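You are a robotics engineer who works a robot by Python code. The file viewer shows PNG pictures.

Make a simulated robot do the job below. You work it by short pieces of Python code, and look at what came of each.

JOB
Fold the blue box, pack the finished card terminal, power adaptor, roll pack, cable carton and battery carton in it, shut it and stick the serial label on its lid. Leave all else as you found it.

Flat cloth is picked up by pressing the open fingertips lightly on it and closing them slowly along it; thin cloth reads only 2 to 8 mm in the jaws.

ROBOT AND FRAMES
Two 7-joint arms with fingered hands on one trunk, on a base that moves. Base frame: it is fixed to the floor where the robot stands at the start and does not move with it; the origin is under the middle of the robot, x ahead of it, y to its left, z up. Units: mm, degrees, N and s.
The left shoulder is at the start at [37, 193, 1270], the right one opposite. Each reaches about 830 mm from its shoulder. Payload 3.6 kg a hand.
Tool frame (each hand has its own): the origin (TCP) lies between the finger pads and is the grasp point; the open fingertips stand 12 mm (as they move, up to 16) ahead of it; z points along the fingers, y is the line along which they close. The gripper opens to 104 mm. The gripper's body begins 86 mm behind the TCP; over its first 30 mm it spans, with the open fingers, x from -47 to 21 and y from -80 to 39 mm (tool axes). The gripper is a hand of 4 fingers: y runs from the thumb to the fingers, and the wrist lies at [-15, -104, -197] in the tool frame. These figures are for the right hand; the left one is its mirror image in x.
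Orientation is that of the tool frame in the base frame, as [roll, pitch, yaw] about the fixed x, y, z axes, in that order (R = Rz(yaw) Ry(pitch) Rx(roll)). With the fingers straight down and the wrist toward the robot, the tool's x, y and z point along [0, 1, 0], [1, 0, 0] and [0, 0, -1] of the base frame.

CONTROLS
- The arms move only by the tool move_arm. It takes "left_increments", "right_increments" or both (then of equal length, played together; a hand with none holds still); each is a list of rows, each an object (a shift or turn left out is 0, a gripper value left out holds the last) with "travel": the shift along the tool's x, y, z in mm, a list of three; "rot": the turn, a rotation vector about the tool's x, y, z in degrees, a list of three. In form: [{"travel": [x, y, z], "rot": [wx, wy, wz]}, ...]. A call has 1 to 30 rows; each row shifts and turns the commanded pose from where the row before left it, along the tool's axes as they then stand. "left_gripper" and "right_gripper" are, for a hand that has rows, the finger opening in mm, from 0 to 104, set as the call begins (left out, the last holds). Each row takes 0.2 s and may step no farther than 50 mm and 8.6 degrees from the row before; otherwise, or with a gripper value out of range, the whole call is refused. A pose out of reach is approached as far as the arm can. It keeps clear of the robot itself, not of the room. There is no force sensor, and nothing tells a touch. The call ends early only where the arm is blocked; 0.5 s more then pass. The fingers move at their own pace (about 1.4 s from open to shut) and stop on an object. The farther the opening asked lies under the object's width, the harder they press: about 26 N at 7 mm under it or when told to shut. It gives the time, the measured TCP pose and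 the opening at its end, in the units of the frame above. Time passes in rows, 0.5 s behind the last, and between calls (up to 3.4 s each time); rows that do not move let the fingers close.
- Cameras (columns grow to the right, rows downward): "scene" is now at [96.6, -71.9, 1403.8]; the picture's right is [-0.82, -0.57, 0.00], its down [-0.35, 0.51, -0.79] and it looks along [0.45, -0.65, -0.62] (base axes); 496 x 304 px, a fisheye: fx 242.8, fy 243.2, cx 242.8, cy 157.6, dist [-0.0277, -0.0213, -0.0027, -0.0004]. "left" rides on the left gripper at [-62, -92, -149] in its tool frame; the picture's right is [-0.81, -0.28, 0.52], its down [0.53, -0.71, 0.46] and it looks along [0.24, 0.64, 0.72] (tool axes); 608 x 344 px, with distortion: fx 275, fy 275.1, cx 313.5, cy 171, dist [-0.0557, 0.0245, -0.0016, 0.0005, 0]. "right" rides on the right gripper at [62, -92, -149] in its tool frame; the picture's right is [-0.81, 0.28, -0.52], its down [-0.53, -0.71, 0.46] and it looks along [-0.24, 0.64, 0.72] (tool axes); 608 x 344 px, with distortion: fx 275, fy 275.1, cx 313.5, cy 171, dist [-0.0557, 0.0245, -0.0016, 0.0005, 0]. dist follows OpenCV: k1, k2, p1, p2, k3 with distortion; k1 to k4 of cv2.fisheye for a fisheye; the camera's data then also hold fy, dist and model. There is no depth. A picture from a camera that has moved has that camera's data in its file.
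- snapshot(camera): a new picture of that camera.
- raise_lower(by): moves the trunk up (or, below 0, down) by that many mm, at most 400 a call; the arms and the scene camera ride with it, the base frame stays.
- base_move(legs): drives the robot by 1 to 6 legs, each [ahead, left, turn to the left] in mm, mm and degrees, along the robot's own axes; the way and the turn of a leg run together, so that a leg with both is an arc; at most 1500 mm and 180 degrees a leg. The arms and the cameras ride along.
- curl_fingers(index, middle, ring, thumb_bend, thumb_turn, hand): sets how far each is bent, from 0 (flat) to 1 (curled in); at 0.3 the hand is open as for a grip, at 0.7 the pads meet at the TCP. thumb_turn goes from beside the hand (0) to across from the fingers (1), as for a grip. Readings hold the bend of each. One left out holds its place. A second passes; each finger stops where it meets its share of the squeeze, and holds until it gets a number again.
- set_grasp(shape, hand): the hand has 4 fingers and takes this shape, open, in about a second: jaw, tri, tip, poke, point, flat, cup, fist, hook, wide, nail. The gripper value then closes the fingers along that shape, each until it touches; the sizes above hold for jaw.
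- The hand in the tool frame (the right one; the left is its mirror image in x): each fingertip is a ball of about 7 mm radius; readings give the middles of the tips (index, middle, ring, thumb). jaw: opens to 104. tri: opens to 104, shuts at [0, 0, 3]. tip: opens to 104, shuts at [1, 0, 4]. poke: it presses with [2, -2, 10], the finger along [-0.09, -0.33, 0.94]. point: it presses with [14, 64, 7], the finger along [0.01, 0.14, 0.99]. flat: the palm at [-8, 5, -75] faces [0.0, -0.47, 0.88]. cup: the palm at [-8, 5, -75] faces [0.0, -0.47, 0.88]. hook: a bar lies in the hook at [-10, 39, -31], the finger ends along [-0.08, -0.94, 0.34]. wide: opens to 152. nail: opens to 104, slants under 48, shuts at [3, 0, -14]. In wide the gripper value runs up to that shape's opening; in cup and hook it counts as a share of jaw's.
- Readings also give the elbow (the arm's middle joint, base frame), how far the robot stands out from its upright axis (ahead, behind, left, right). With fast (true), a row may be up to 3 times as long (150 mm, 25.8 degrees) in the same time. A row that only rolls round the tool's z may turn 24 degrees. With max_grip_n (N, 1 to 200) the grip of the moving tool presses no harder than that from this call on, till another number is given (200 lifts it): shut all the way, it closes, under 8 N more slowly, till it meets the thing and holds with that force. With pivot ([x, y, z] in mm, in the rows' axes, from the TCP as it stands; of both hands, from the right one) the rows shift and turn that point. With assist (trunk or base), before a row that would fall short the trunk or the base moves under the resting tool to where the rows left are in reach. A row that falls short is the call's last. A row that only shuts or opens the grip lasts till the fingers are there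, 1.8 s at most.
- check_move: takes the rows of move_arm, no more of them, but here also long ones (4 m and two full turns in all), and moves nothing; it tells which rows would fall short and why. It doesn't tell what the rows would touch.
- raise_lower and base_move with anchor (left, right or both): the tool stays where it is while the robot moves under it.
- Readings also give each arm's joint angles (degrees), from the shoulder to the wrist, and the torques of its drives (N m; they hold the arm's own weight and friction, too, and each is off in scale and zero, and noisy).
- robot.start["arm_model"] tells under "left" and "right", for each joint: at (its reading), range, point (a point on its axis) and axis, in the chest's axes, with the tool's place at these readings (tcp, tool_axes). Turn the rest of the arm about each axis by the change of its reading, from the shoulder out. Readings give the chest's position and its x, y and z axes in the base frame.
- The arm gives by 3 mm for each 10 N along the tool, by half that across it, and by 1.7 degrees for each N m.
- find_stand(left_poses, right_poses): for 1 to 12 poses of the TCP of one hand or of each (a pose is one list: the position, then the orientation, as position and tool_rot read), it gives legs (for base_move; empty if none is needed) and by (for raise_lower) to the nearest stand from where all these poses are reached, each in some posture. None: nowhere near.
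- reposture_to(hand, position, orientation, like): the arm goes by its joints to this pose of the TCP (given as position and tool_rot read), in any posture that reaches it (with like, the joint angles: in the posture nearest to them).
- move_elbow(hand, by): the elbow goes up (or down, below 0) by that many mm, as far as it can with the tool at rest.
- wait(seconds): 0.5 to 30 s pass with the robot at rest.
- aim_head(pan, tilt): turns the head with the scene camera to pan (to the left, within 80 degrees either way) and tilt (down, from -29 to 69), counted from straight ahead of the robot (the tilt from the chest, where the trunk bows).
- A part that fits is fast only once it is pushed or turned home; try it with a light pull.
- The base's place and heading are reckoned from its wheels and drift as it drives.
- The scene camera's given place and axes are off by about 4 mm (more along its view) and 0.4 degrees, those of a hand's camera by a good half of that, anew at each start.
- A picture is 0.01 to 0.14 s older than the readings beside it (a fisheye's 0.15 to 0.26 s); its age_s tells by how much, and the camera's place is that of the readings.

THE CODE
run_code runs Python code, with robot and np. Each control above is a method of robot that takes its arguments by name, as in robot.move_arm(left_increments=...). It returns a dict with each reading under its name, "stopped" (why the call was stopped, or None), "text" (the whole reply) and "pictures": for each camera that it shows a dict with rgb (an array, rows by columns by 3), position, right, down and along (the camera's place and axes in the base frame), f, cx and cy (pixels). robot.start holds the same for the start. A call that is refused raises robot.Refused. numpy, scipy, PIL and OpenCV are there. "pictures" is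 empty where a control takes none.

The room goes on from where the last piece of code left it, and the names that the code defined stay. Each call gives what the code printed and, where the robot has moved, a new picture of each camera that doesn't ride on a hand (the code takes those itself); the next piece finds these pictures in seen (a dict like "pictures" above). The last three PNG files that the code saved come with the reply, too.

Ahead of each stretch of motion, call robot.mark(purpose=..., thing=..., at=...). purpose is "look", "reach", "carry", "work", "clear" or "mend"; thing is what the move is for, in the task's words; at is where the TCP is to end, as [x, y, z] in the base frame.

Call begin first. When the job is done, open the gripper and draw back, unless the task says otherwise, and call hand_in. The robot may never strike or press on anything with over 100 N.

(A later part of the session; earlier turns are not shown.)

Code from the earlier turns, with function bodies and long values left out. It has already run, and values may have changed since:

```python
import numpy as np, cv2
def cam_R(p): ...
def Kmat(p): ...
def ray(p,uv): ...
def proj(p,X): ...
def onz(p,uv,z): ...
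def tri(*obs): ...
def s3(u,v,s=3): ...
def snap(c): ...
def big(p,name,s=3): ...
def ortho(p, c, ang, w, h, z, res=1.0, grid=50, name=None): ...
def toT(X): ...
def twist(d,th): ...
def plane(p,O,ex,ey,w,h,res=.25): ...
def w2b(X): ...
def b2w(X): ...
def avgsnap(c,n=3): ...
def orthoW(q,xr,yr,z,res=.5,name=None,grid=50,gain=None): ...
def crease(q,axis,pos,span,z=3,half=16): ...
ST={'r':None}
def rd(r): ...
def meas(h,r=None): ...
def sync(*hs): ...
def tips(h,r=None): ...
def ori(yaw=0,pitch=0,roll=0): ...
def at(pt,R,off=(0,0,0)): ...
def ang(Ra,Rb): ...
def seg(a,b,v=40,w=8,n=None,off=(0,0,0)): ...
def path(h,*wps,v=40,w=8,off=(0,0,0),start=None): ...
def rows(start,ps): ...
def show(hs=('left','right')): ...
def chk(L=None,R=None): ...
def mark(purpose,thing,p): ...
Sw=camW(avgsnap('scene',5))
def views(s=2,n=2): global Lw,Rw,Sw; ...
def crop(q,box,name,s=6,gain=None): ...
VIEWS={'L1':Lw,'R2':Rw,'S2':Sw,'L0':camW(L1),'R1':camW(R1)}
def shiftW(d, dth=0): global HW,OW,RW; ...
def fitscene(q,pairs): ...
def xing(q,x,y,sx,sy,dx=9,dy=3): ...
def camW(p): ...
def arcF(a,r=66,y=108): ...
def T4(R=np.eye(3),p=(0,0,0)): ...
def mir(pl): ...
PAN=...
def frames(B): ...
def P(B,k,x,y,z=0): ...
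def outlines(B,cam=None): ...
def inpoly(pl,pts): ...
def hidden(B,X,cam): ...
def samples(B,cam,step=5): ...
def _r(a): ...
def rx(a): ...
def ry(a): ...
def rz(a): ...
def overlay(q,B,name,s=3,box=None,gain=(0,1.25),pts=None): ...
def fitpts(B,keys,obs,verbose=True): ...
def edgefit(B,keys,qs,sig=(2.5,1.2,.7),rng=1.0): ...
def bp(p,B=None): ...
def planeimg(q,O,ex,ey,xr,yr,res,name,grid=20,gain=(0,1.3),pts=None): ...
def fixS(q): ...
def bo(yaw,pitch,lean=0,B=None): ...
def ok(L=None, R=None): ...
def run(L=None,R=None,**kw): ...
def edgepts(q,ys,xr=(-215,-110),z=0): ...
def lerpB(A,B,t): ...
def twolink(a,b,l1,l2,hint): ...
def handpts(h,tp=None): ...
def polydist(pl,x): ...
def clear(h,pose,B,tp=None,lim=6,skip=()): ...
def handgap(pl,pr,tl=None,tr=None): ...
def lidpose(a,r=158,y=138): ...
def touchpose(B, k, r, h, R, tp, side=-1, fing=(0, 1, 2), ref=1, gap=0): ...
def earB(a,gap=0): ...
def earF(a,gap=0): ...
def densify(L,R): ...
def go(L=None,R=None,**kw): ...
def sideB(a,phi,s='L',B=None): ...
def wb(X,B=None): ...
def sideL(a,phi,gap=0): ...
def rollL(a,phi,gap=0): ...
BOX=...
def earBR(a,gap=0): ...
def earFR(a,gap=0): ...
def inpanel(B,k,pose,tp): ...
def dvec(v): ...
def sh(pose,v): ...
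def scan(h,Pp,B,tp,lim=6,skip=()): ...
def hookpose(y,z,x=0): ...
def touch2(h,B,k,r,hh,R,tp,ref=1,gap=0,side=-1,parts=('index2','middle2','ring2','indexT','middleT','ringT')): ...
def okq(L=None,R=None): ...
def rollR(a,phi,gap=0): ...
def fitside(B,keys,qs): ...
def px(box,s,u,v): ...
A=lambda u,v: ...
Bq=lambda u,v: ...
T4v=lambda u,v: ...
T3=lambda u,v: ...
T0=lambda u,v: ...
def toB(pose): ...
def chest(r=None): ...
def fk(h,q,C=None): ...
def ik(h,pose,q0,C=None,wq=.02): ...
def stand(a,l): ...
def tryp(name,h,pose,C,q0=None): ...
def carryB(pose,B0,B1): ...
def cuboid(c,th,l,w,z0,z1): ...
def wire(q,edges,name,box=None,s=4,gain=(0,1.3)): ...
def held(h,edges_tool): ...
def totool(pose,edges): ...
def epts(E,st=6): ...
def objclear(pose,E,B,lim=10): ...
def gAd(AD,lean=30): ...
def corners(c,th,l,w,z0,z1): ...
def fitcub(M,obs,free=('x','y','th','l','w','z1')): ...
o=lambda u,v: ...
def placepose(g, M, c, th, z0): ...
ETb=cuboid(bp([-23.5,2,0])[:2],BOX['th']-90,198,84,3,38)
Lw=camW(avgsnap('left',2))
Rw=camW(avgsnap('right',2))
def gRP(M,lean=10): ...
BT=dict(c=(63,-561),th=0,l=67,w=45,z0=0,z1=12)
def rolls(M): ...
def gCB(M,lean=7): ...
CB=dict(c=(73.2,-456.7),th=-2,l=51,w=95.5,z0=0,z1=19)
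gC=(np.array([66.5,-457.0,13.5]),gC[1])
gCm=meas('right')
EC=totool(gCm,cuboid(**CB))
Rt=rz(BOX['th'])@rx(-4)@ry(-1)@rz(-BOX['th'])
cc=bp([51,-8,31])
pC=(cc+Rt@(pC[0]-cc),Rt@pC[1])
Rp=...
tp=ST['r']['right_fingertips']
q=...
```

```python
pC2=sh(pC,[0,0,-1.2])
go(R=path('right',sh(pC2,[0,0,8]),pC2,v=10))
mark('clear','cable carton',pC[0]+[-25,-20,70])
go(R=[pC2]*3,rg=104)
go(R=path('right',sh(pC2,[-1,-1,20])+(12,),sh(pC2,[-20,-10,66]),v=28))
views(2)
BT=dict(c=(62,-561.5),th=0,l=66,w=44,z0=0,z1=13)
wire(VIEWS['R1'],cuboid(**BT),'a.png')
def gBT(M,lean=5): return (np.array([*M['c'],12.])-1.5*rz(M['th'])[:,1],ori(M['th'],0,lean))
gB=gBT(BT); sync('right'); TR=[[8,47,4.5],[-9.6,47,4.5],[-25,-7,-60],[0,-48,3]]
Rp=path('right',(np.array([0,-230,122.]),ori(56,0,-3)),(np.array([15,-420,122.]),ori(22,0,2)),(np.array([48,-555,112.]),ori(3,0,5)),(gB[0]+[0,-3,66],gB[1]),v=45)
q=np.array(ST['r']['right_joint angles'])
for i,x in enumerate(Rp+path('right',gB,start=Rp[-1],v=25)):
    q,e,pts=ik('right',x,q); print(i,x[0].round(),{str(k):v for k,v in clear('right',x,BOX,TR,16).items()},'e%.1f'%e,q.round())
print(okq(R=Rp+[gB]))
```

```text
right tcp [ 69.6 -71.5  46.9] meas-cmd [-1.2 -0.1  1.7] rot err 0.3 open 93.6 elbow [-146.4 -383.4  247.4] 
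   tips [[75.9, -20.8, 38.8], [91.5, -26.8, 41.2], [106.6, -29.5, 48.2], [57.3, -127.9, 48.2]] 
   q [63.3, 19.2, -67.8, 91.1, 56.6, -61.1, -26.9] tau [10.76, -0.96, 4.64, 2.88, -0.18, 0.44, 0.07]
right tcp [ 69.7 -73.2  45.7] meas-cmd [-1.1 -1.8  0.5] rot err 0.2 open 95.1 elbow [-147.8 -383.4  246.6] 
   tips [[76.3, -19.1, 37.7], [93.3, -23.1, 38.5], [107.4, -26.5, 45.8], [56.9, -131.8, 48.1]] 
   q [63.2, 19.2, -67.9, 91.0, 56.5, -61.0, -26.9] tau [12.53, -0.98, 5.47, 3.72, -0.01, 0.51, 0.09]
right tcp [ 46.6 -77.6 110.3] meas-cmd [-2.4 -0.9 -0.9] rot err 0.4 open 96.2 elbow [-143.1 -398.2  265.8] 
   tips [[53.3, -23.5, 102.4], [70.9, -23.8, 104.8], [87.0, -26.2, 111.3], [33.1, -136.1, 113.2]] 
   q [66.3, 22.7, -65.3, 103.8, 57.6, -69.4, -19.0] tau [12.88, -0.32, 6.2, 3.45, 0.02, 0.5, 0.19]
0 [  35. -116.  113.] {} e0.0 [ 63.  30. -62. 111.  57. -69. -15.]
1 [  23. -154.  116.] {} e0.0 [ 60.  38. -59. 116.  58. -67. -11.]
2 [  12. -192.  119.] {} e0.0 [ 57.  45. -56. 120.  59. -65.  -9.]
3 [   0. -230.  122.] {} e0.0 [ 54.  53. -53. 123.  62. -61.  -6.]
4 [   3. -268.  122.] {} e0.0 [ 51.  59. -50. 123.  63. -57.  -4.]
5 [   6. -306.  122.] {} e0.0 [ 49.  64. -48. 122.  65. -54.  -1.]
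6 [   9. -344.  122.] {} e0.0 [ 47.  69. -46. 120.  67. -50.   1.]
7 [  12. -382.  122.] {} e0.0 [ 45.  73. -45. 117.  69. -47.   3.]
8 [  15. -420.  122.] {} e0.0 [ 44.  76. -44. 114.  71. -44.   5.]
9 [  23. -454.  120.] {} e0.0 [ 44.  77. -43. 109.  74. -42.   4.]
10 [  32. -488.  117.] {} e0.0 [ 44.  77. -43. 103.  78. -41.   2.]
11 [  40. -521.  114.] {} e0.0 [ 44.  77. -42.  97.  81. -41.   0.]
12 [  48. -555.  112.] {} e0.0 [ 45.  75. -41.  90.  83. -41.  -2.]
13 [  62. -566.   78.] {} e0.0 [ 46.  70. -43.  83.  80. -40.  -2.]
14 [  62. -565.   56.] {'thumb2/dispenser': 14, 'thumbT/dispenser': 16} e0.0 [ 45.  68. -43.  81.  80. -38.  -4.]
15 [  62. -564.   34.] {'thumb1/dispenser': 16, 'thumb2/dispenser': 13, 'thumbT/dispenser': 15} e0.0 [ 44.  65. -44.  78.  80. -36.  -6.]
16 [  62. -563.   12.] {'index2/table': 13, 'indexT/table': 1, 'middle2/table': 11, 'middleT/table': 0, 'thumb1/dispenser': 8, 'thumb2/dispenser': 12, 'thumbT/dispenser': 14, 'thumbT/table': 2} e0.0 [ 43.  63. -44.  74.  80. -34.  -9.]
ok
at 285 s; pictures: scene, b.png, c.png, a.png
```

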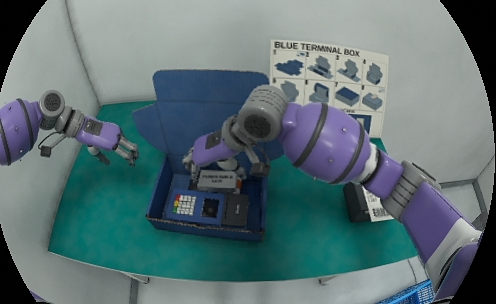

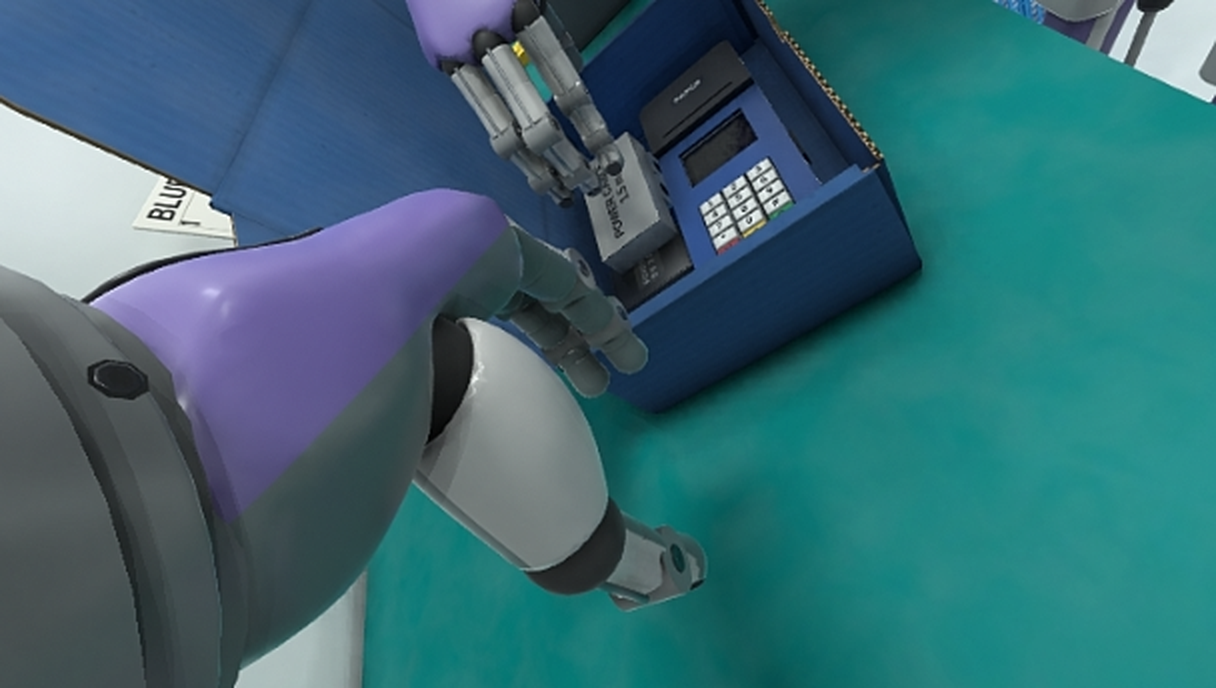

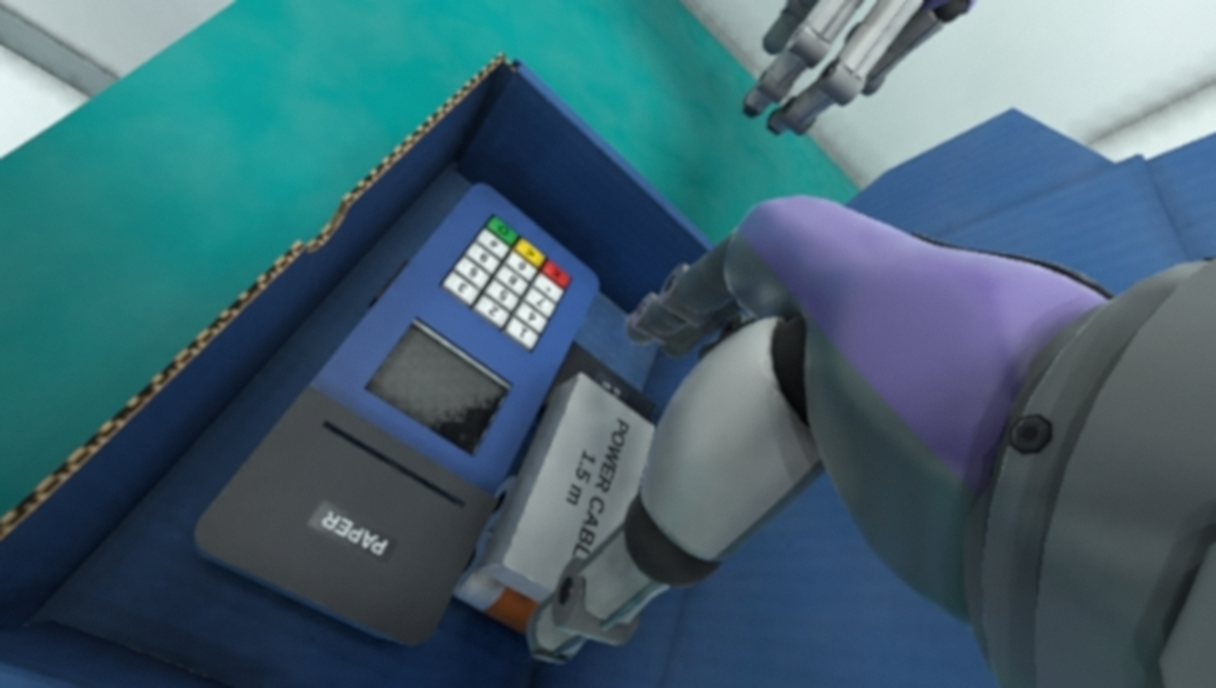

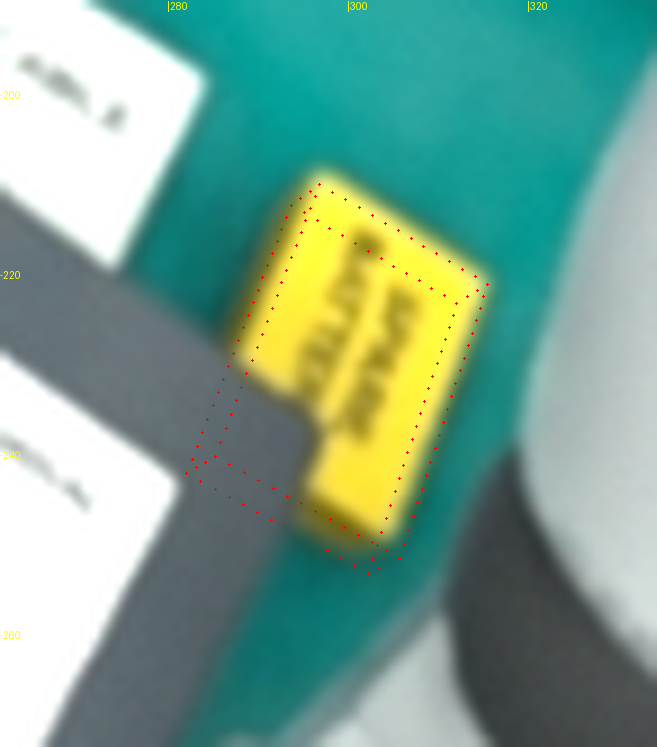

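```python
mark('reach','battery carton',gB[0])
rd(robot.set_grasp(shape='tri',hand='right'))
go(R=Rp,rg=84); print(ST['r']['right_fingertips'])
views(2,3); VIEWS['R12']=Rw
BT=dict(c=(64,-561),th=0,l=64,w=43,z0=0,z1=14)
wire(Rw,cuboid(**BT),'b.png')
```

```text
right tcp [  66.4 -567.3   82.5] meas-cmd [ 4.4 -1.3  4.5] rot err 0.7 open 85.0 elbow [-317.  -565.6  348.2] 
   tips [[115.4, -557.5, 78.2], [115.3, -575.5, 76.6], [59.8, -596.9, 135.7], [16.5, -567.6, 79.9]] 
   q [47.3, 69.1, -42.7, 82.4, 79.8, -41.3, -2.8] tau [8.7, 11.14, 6.72, 1.7, -0.13, 0.69, 0.12]
[[9.2, 49.1, 4.6], [-8.9, 48.9, 4.8], [-25.1, -7.2, -55.4], [-0.2, -49.8, 3.0]]
at 290 s; pictures: scene, a.png, c.png, b.png
```

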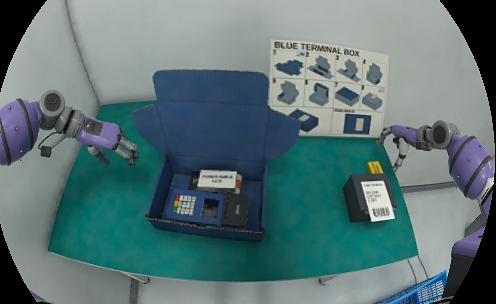

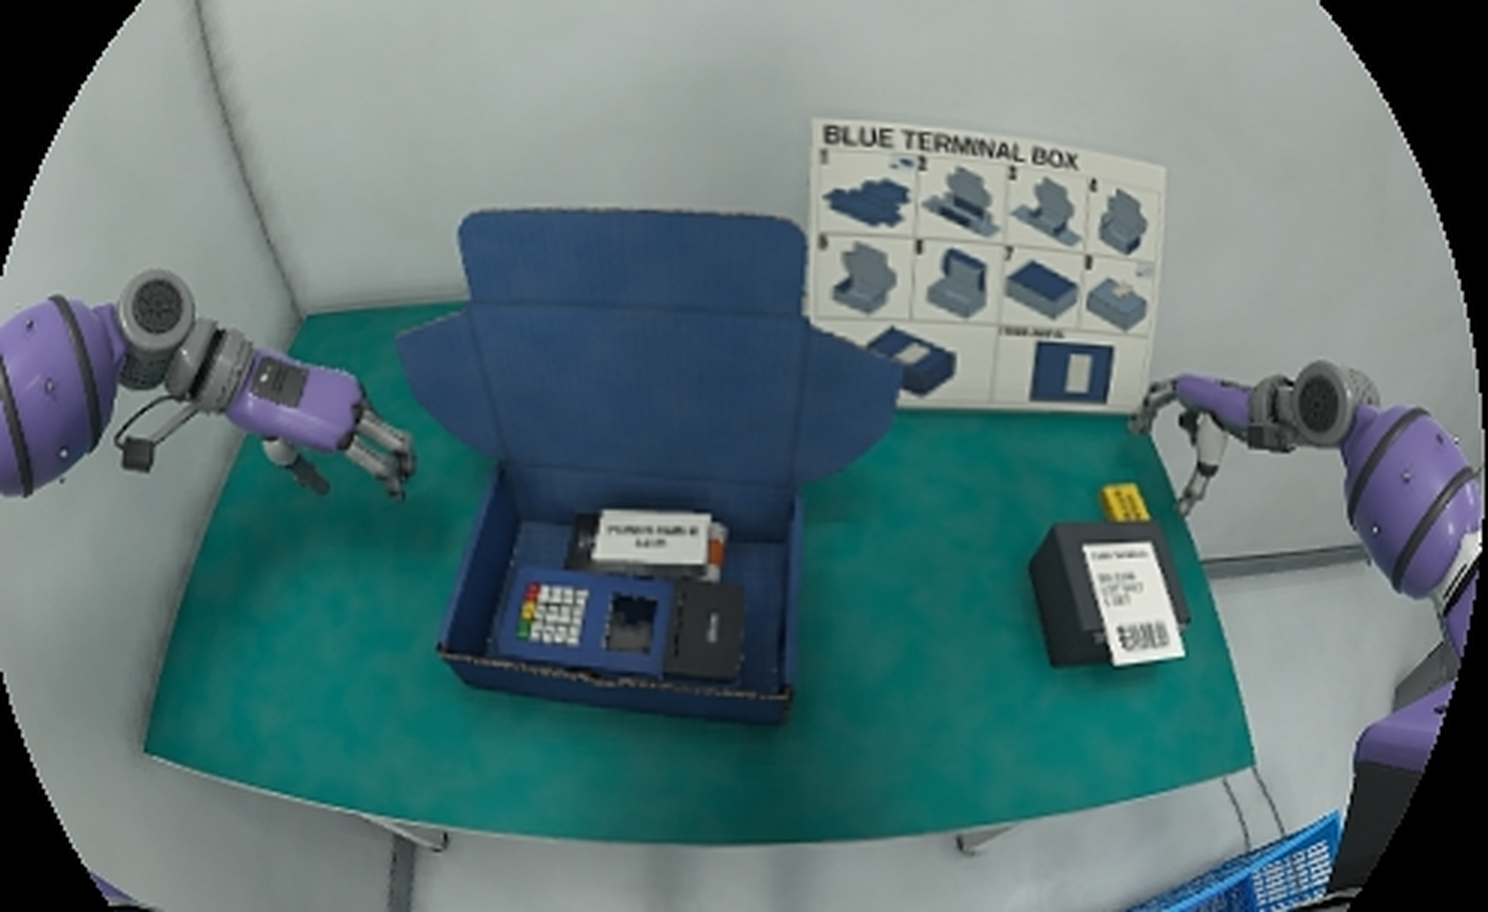

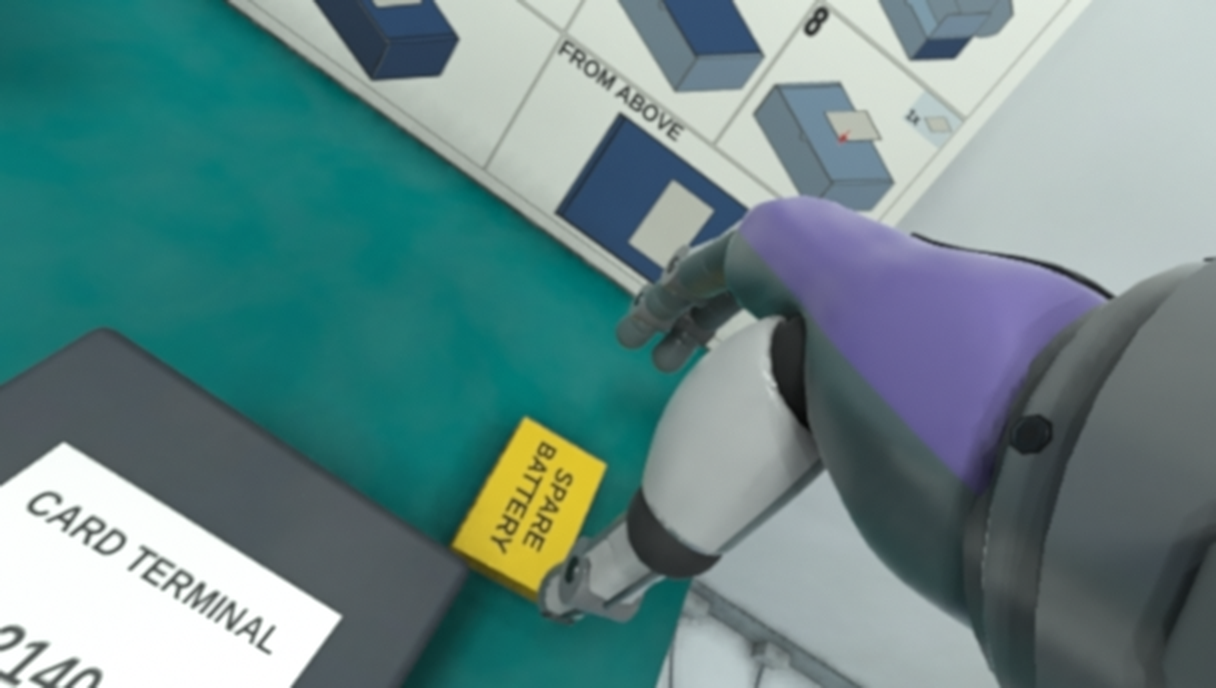

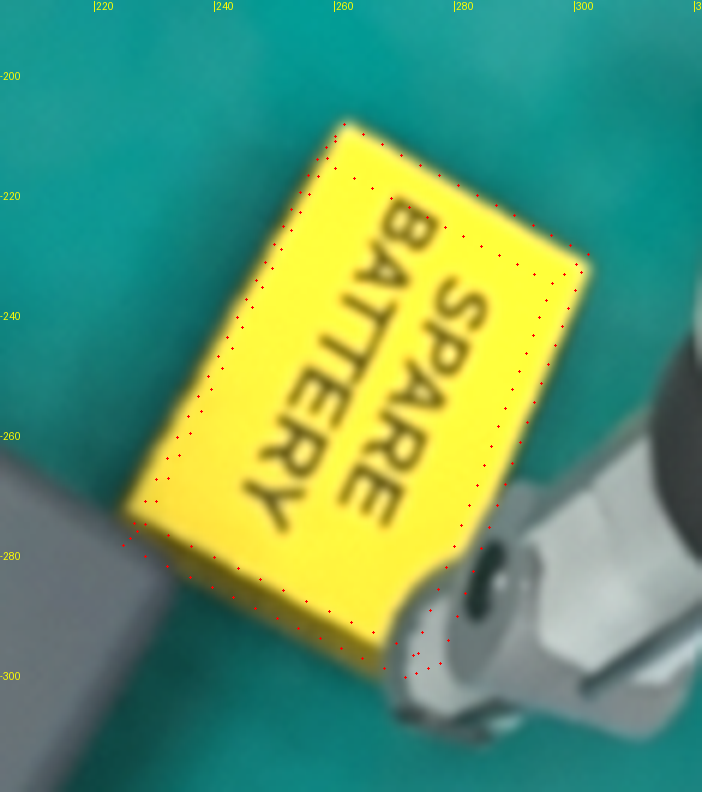

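```python
BT=dict(c=(63.3,-560.2),th=-2,l=64.5,w=43,z0=0,z1=14); sync('right')
gB=(np.array([63.3,-562.5,12.5]),ori(-2,0,5))
run(R=path('right',(gB[0]+[0,-2,30],gB[1]),(gB[0]+[0,0,8],gB[1],12),gB+(8,),v=22))
go(R=[gB]*7,rg=0); print(ST['r']['right_fingertips'])
gBm=meas('right'); EB=totool(gBm,cuboid(**BT))
mark('carry','battery carton',bp([-23,-68,56]))
go(R=path('right',(gB[0]+[2,-1,12],gB[1],8),(gB[0]+[8,-1,90],gB[1],28))); print(ST['r']['right_fingertips'])
views(2); wire(Rw,held('right',EB),'b.png')
```

```text
right tcp [  61.  -562.9   13. ] meas-cmd [-2.3 -0.4  0.5] rot err 0.6 open 84.9 elbow [-312.6 -555.2  314.9] 
   tips [[110.4, -555.3, 9.5], [109.9, -574.0, 9.3], [52.3, -592.1, 66.1], [11.2, -560.9, 9.6]] 
   q [42.4, 63.1, -44.3, 76.0, 75.7, -32.7, -2.4] tau [6.59, 11.43, 5.18, 1.49, -0.26, 0.22, 0.17]
right tcp [  62.5 -562.7   11.7] meas-cmd [-0.8 -0.2 -0.8] rot err 0.6 open 66.3 elbow [-309.9 -552.6  313.4] 
   tips [[98.7, -554.5, 8.8], [95.9, -572.1, 8.6], [53.7, -592.0, 64.8], [16.4, -560.5, 8.8]] 
   q [42.5, 62.9, -44.2, 75.8, 75.6, -32.7, -2.5] tau [6.48, 11.17, 4.07, 0.85, -0.14, -0.36, 0.08]
[[9.3, 35.8, 4.0], [-8.3, 33.7, 2.7], [-25.1, -7.2, -55.4], [0.2, -46.2, 2.5]]
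right tcp [  70.3 -564.5  102.2] meas-cmd [-1.  -1.  -0.3] rot err 0.4 open 55.6 elbow [-318.4 -571.9  349.9] 
   tips [[101.4, -557.0, 99.2], [100.5, -573.2, 97.3], [64.9, -594.0, 165.0], [28.2, -563.3, 98.9]] 
   q [47.3, 70.1, -40.8, 86.0, 75.5, -43.3, 4.5] tau [9.33, 11.23, 7.86, 1.09, -0.01, 0.58, 0.05]
[[8.4, 30.8, 3.7], [-7.9, 30.6, 4.3], [-24.5, -4.2, -65.0], [-0.7, -42.1, 3.3]]
at 296 s; pictures: scene, a.png, c.png, b.png
```

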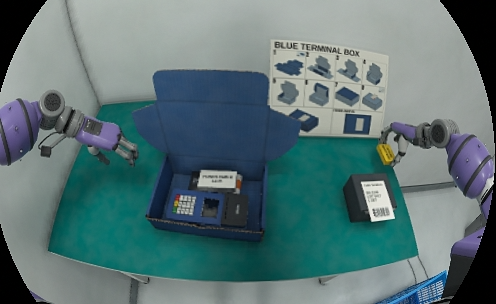

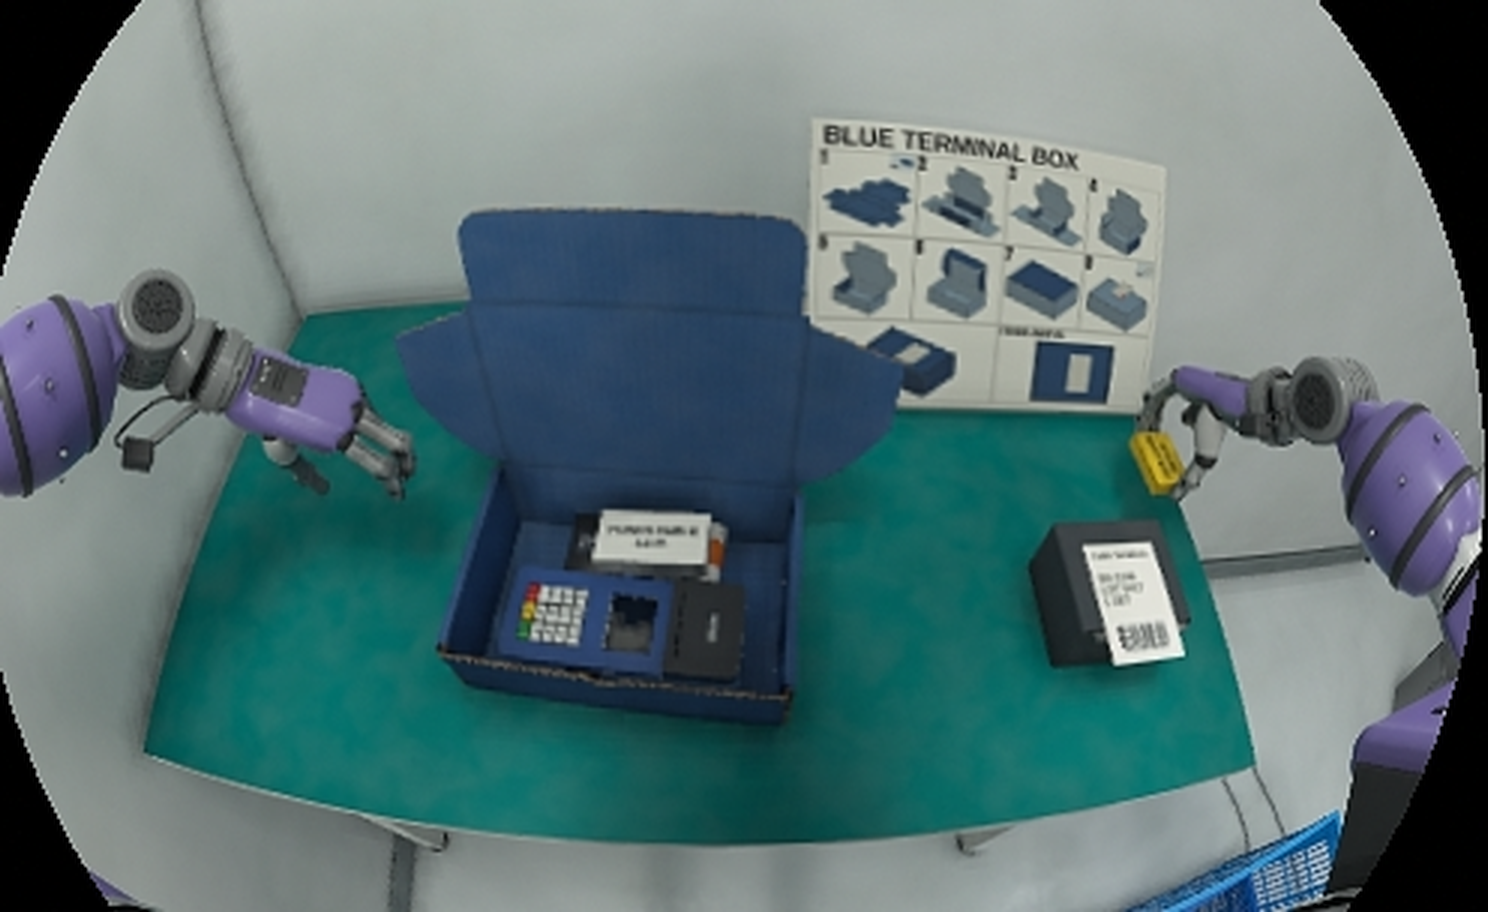

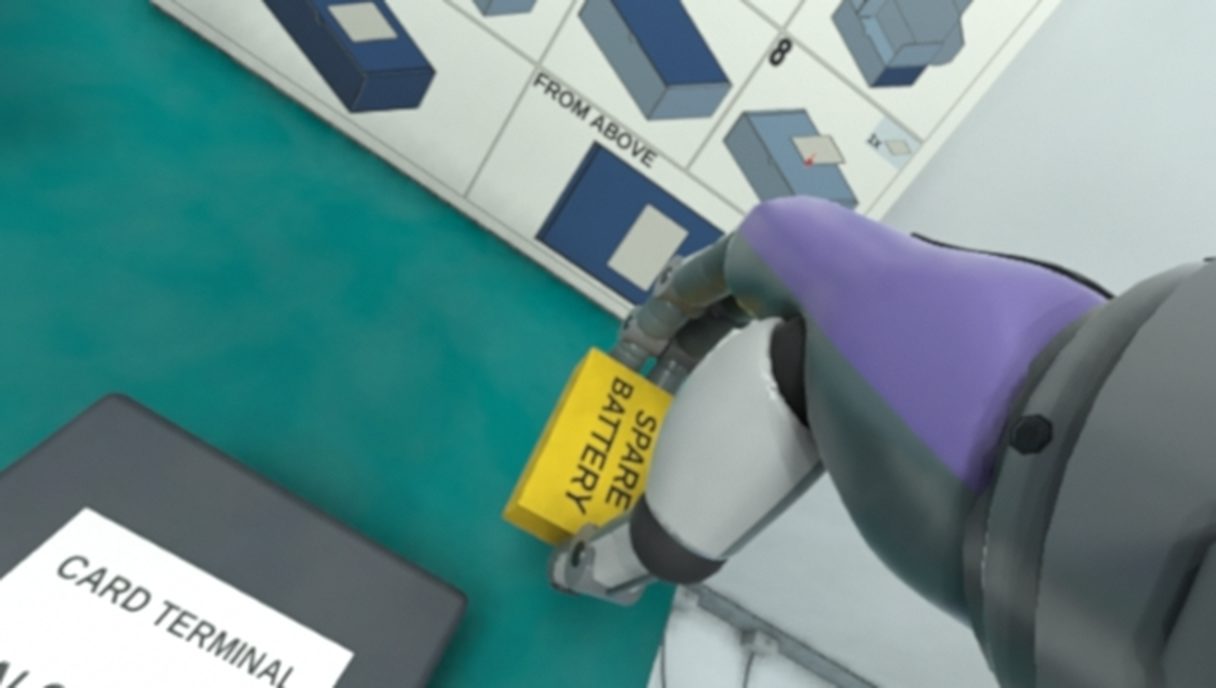

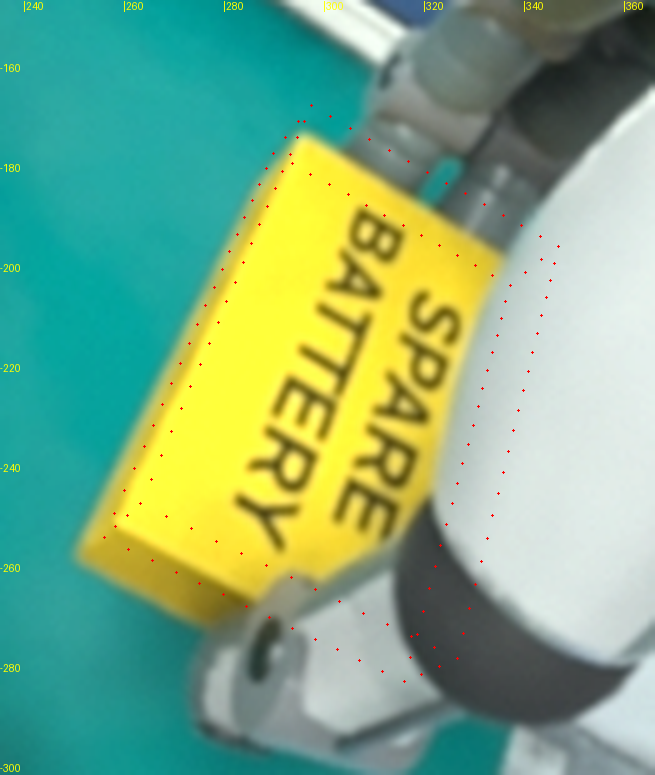

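```python
BTh=dict(BT,c=(57.5,-559.5)); EB=totool(gBm,cuboid(**BTh)); sync('right')
pB=placepose(gBm,BTh,bp([-23,-65,0]),BOX['th'],45); print(wb(pB[0]))
Rp=path('right',(np.array([40,-470,118.]),ori(-5,0,5)),(np.array([-8,-270,122.]),ori(-10,0,5)),sh(pB,[0,-35,60]),sh(pB,[0,0,26]),v=46,w=8)
tp=ST['r']['right_fingertips']; q=np.array(ST['r']['right_joint angles'])
for i,x in enumerate(Rp+[pB]):
    q,e,pts=ik('right',x,q); c=clear('right',x,BOX,tp,14); oc=objclear(x,EB,BOX,12)
    if c or oc or e>.5: print(i,wb(x[0]).round(),oc,{str(k):v for k,v in c.items()},'e%.1f'%e)
run(R=Rp)
views(2,3)
ETb2=cuboid(bp([-23.5,-66,0])[:2],BOX['th']-90,62,84,33,43.5)
wire(Lw,held('right',EB)+ETb2,'b.png',box=(290,0,420,110),s=8); wire(Rw,held('right',EB)+ETb2,'a.png')
```

```text
[-17.9 -68.   56.7]
right tcp [  -5.9 -113.    83.3] meas-cmd [-0.6  3.1  0.6] rot err 0.4 open 55.2 elbow [-215.3 -378.1  189.4] 
   tips [[26.0, -111.5, 80.5], [22.2, -127.2, 78.4], [-16.9, -142.2, 147.7], [-47.0, -104.0, 79.8]] 
   q [46.4, 20.2, -67.2, 122.6, 0.6, -100.6, 76.2] tau [8.2, -0.83, 4.41, 4.91, -0.73, 0.38, 0.06]
at 300 s; pictures: scene, c.png, b.png, a.png
```

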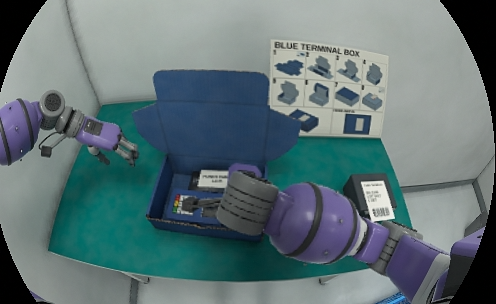

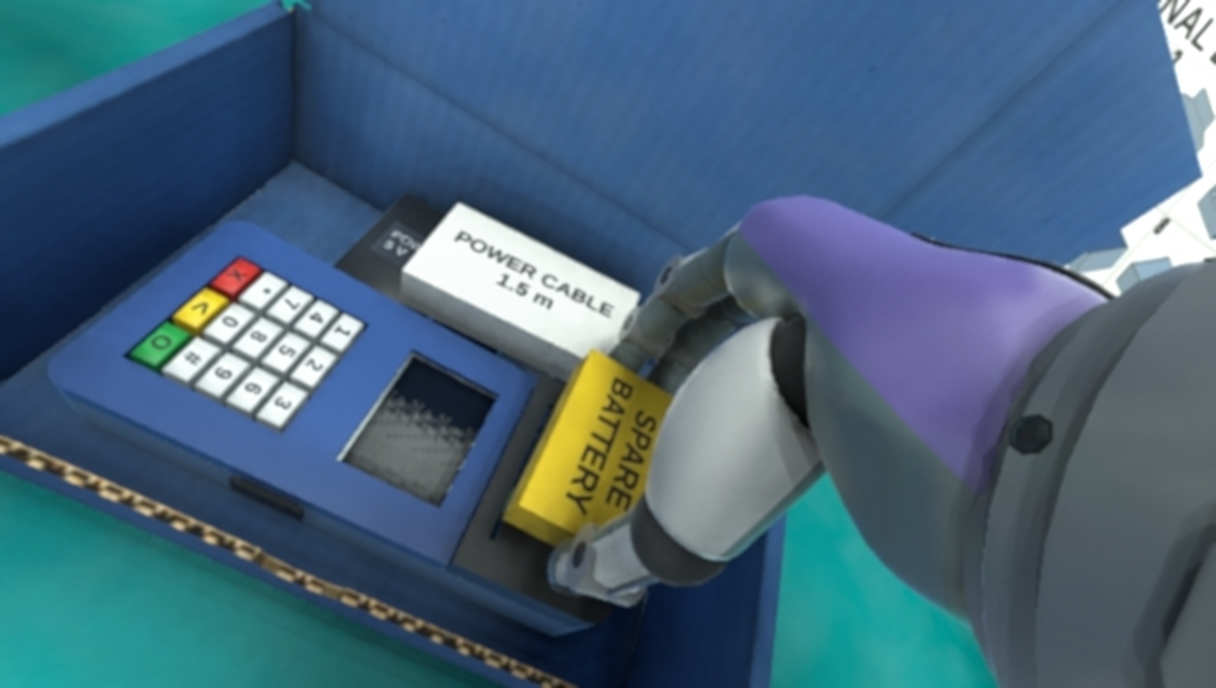

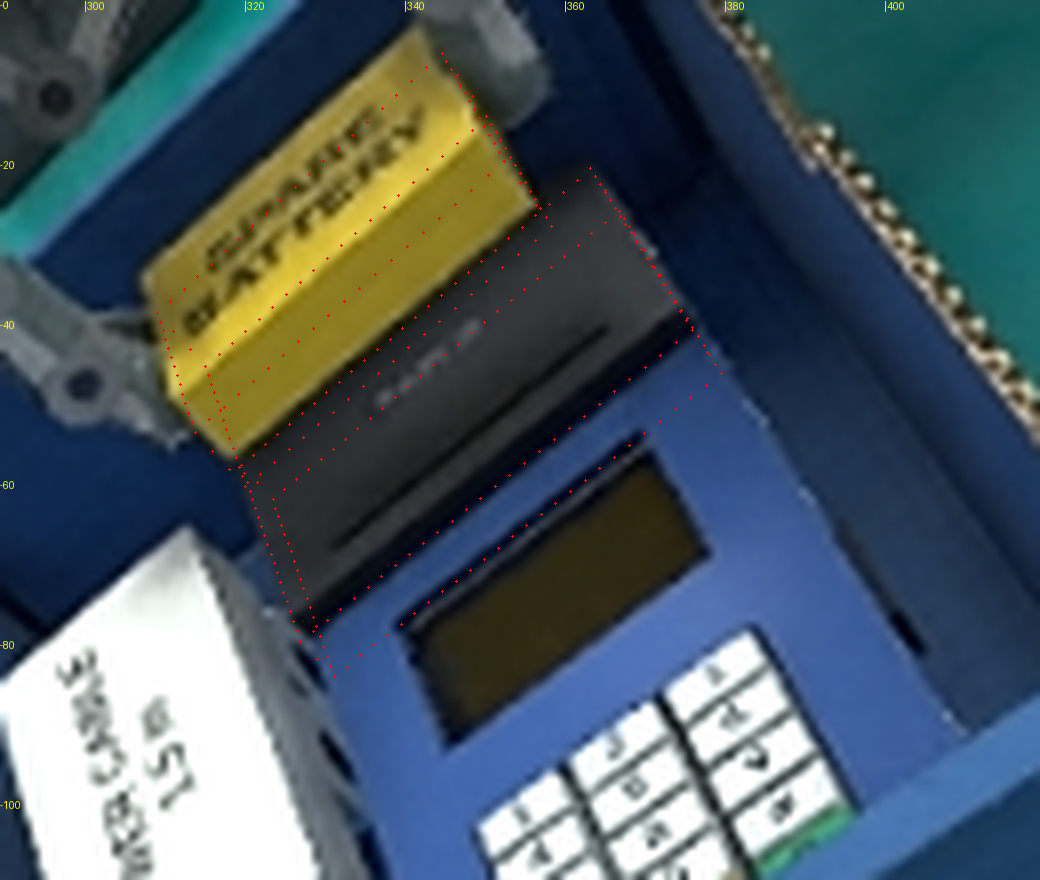

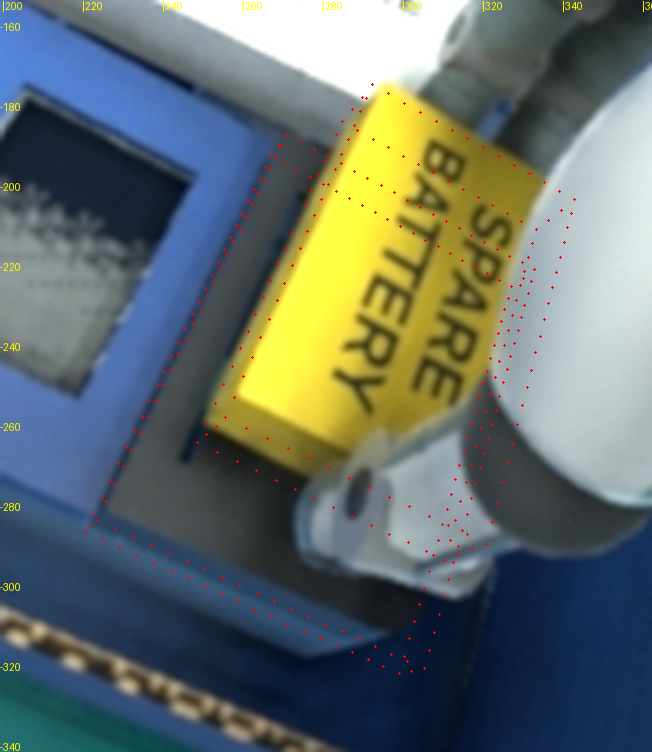

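```python
pB2=sh(pB,[0,-3,-1.2])
go(R=path('right',sh(pB2,[0,0,8]),pB2,v=10))
mark('clear','battery carton',pB[0]+[0,0,70])
go(R=[pB2]*3,rg=78)
go(R=path('right',sh(pB2,[0,0,18])+(10,),sh(pB2,[4,8,75]),v=30))
views(2,3); VIEWS['S13']=Sw; VIEWS['R13']=Rw; VIEWS['L13']=Lw
B2=edgefit(BOX,['x','y','th','B','lid','tuck','DL','DR'],[Sw,Lw,Rw])
overlay(Lw,B2,'b.png',2); overlay(Rw,B2,'c.png',2)
```

```text
right tcp [  -7.2 -116.    56.9] meas-cmd [-1.2  3.1  1.4] rot err 0.4 open 55.2 elbow [-228.9 -383.2  187.3] 
   tips [[24.8, -114.4, 54.1], [20.9, -130.2, 52.0], [-18.2, -145.1, 121.3], [-48.3, -106.9, 53.4]] 
   q [44.1, 21.5, -68.3, 119.9, -1.6, -95.9, 77.1] tau [7.72, -1.12, 3.79, 4.63, -0.86, 0.35, 0.12]
right tcp [  -7.2 -115.8   57.2] meas-cmd [-1.2  3.2  1.7] rot err 0.4 open 76.9 elbow [-228.9 -383.2  187.3] 
   tips [[38.5, -116.4, 54.9], [35.4, -134.1, 53.0], [-20.8, -143.4, 111.5], [-54.0, -105.1, 54.2]] 
   q [44.1, 21.5, -68.3, 120.0, -1.5, -95.9, 77.1] tau [8.24, -1.24, 3.84, 4.53, -0.77, 0.26, 0.11]
right tcp [  -2.7 -110.2  131.1] meas-cmd [-2.4  1.9  0.6] rot err 0.4 open 76.9 elbow [-192.8 -364.3  201.3] 
   tips [[44.1, -111.8, 128.0], [40.3, -127.4, 127.3], [-16.6, -137.6, 184.0], [-49.5, -99.5, 128.0]] 
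   q [50.8, 17.4, -64.2, 126.9, 4.7, -109.1, 74.4] tau [8.7, -1.79, 4.36, 3.76, -0.71, 0.21, 0.04]
{'x': 27.8, 'y': -54.1, 'th': -12.9, 'B': 83.5, 'lid': 3.0, 'tuck': 0.8, 'DL': 2.2, 'DR': 2.5}
at 303 s; pictures: scene, a.png, b.png, c.png
```

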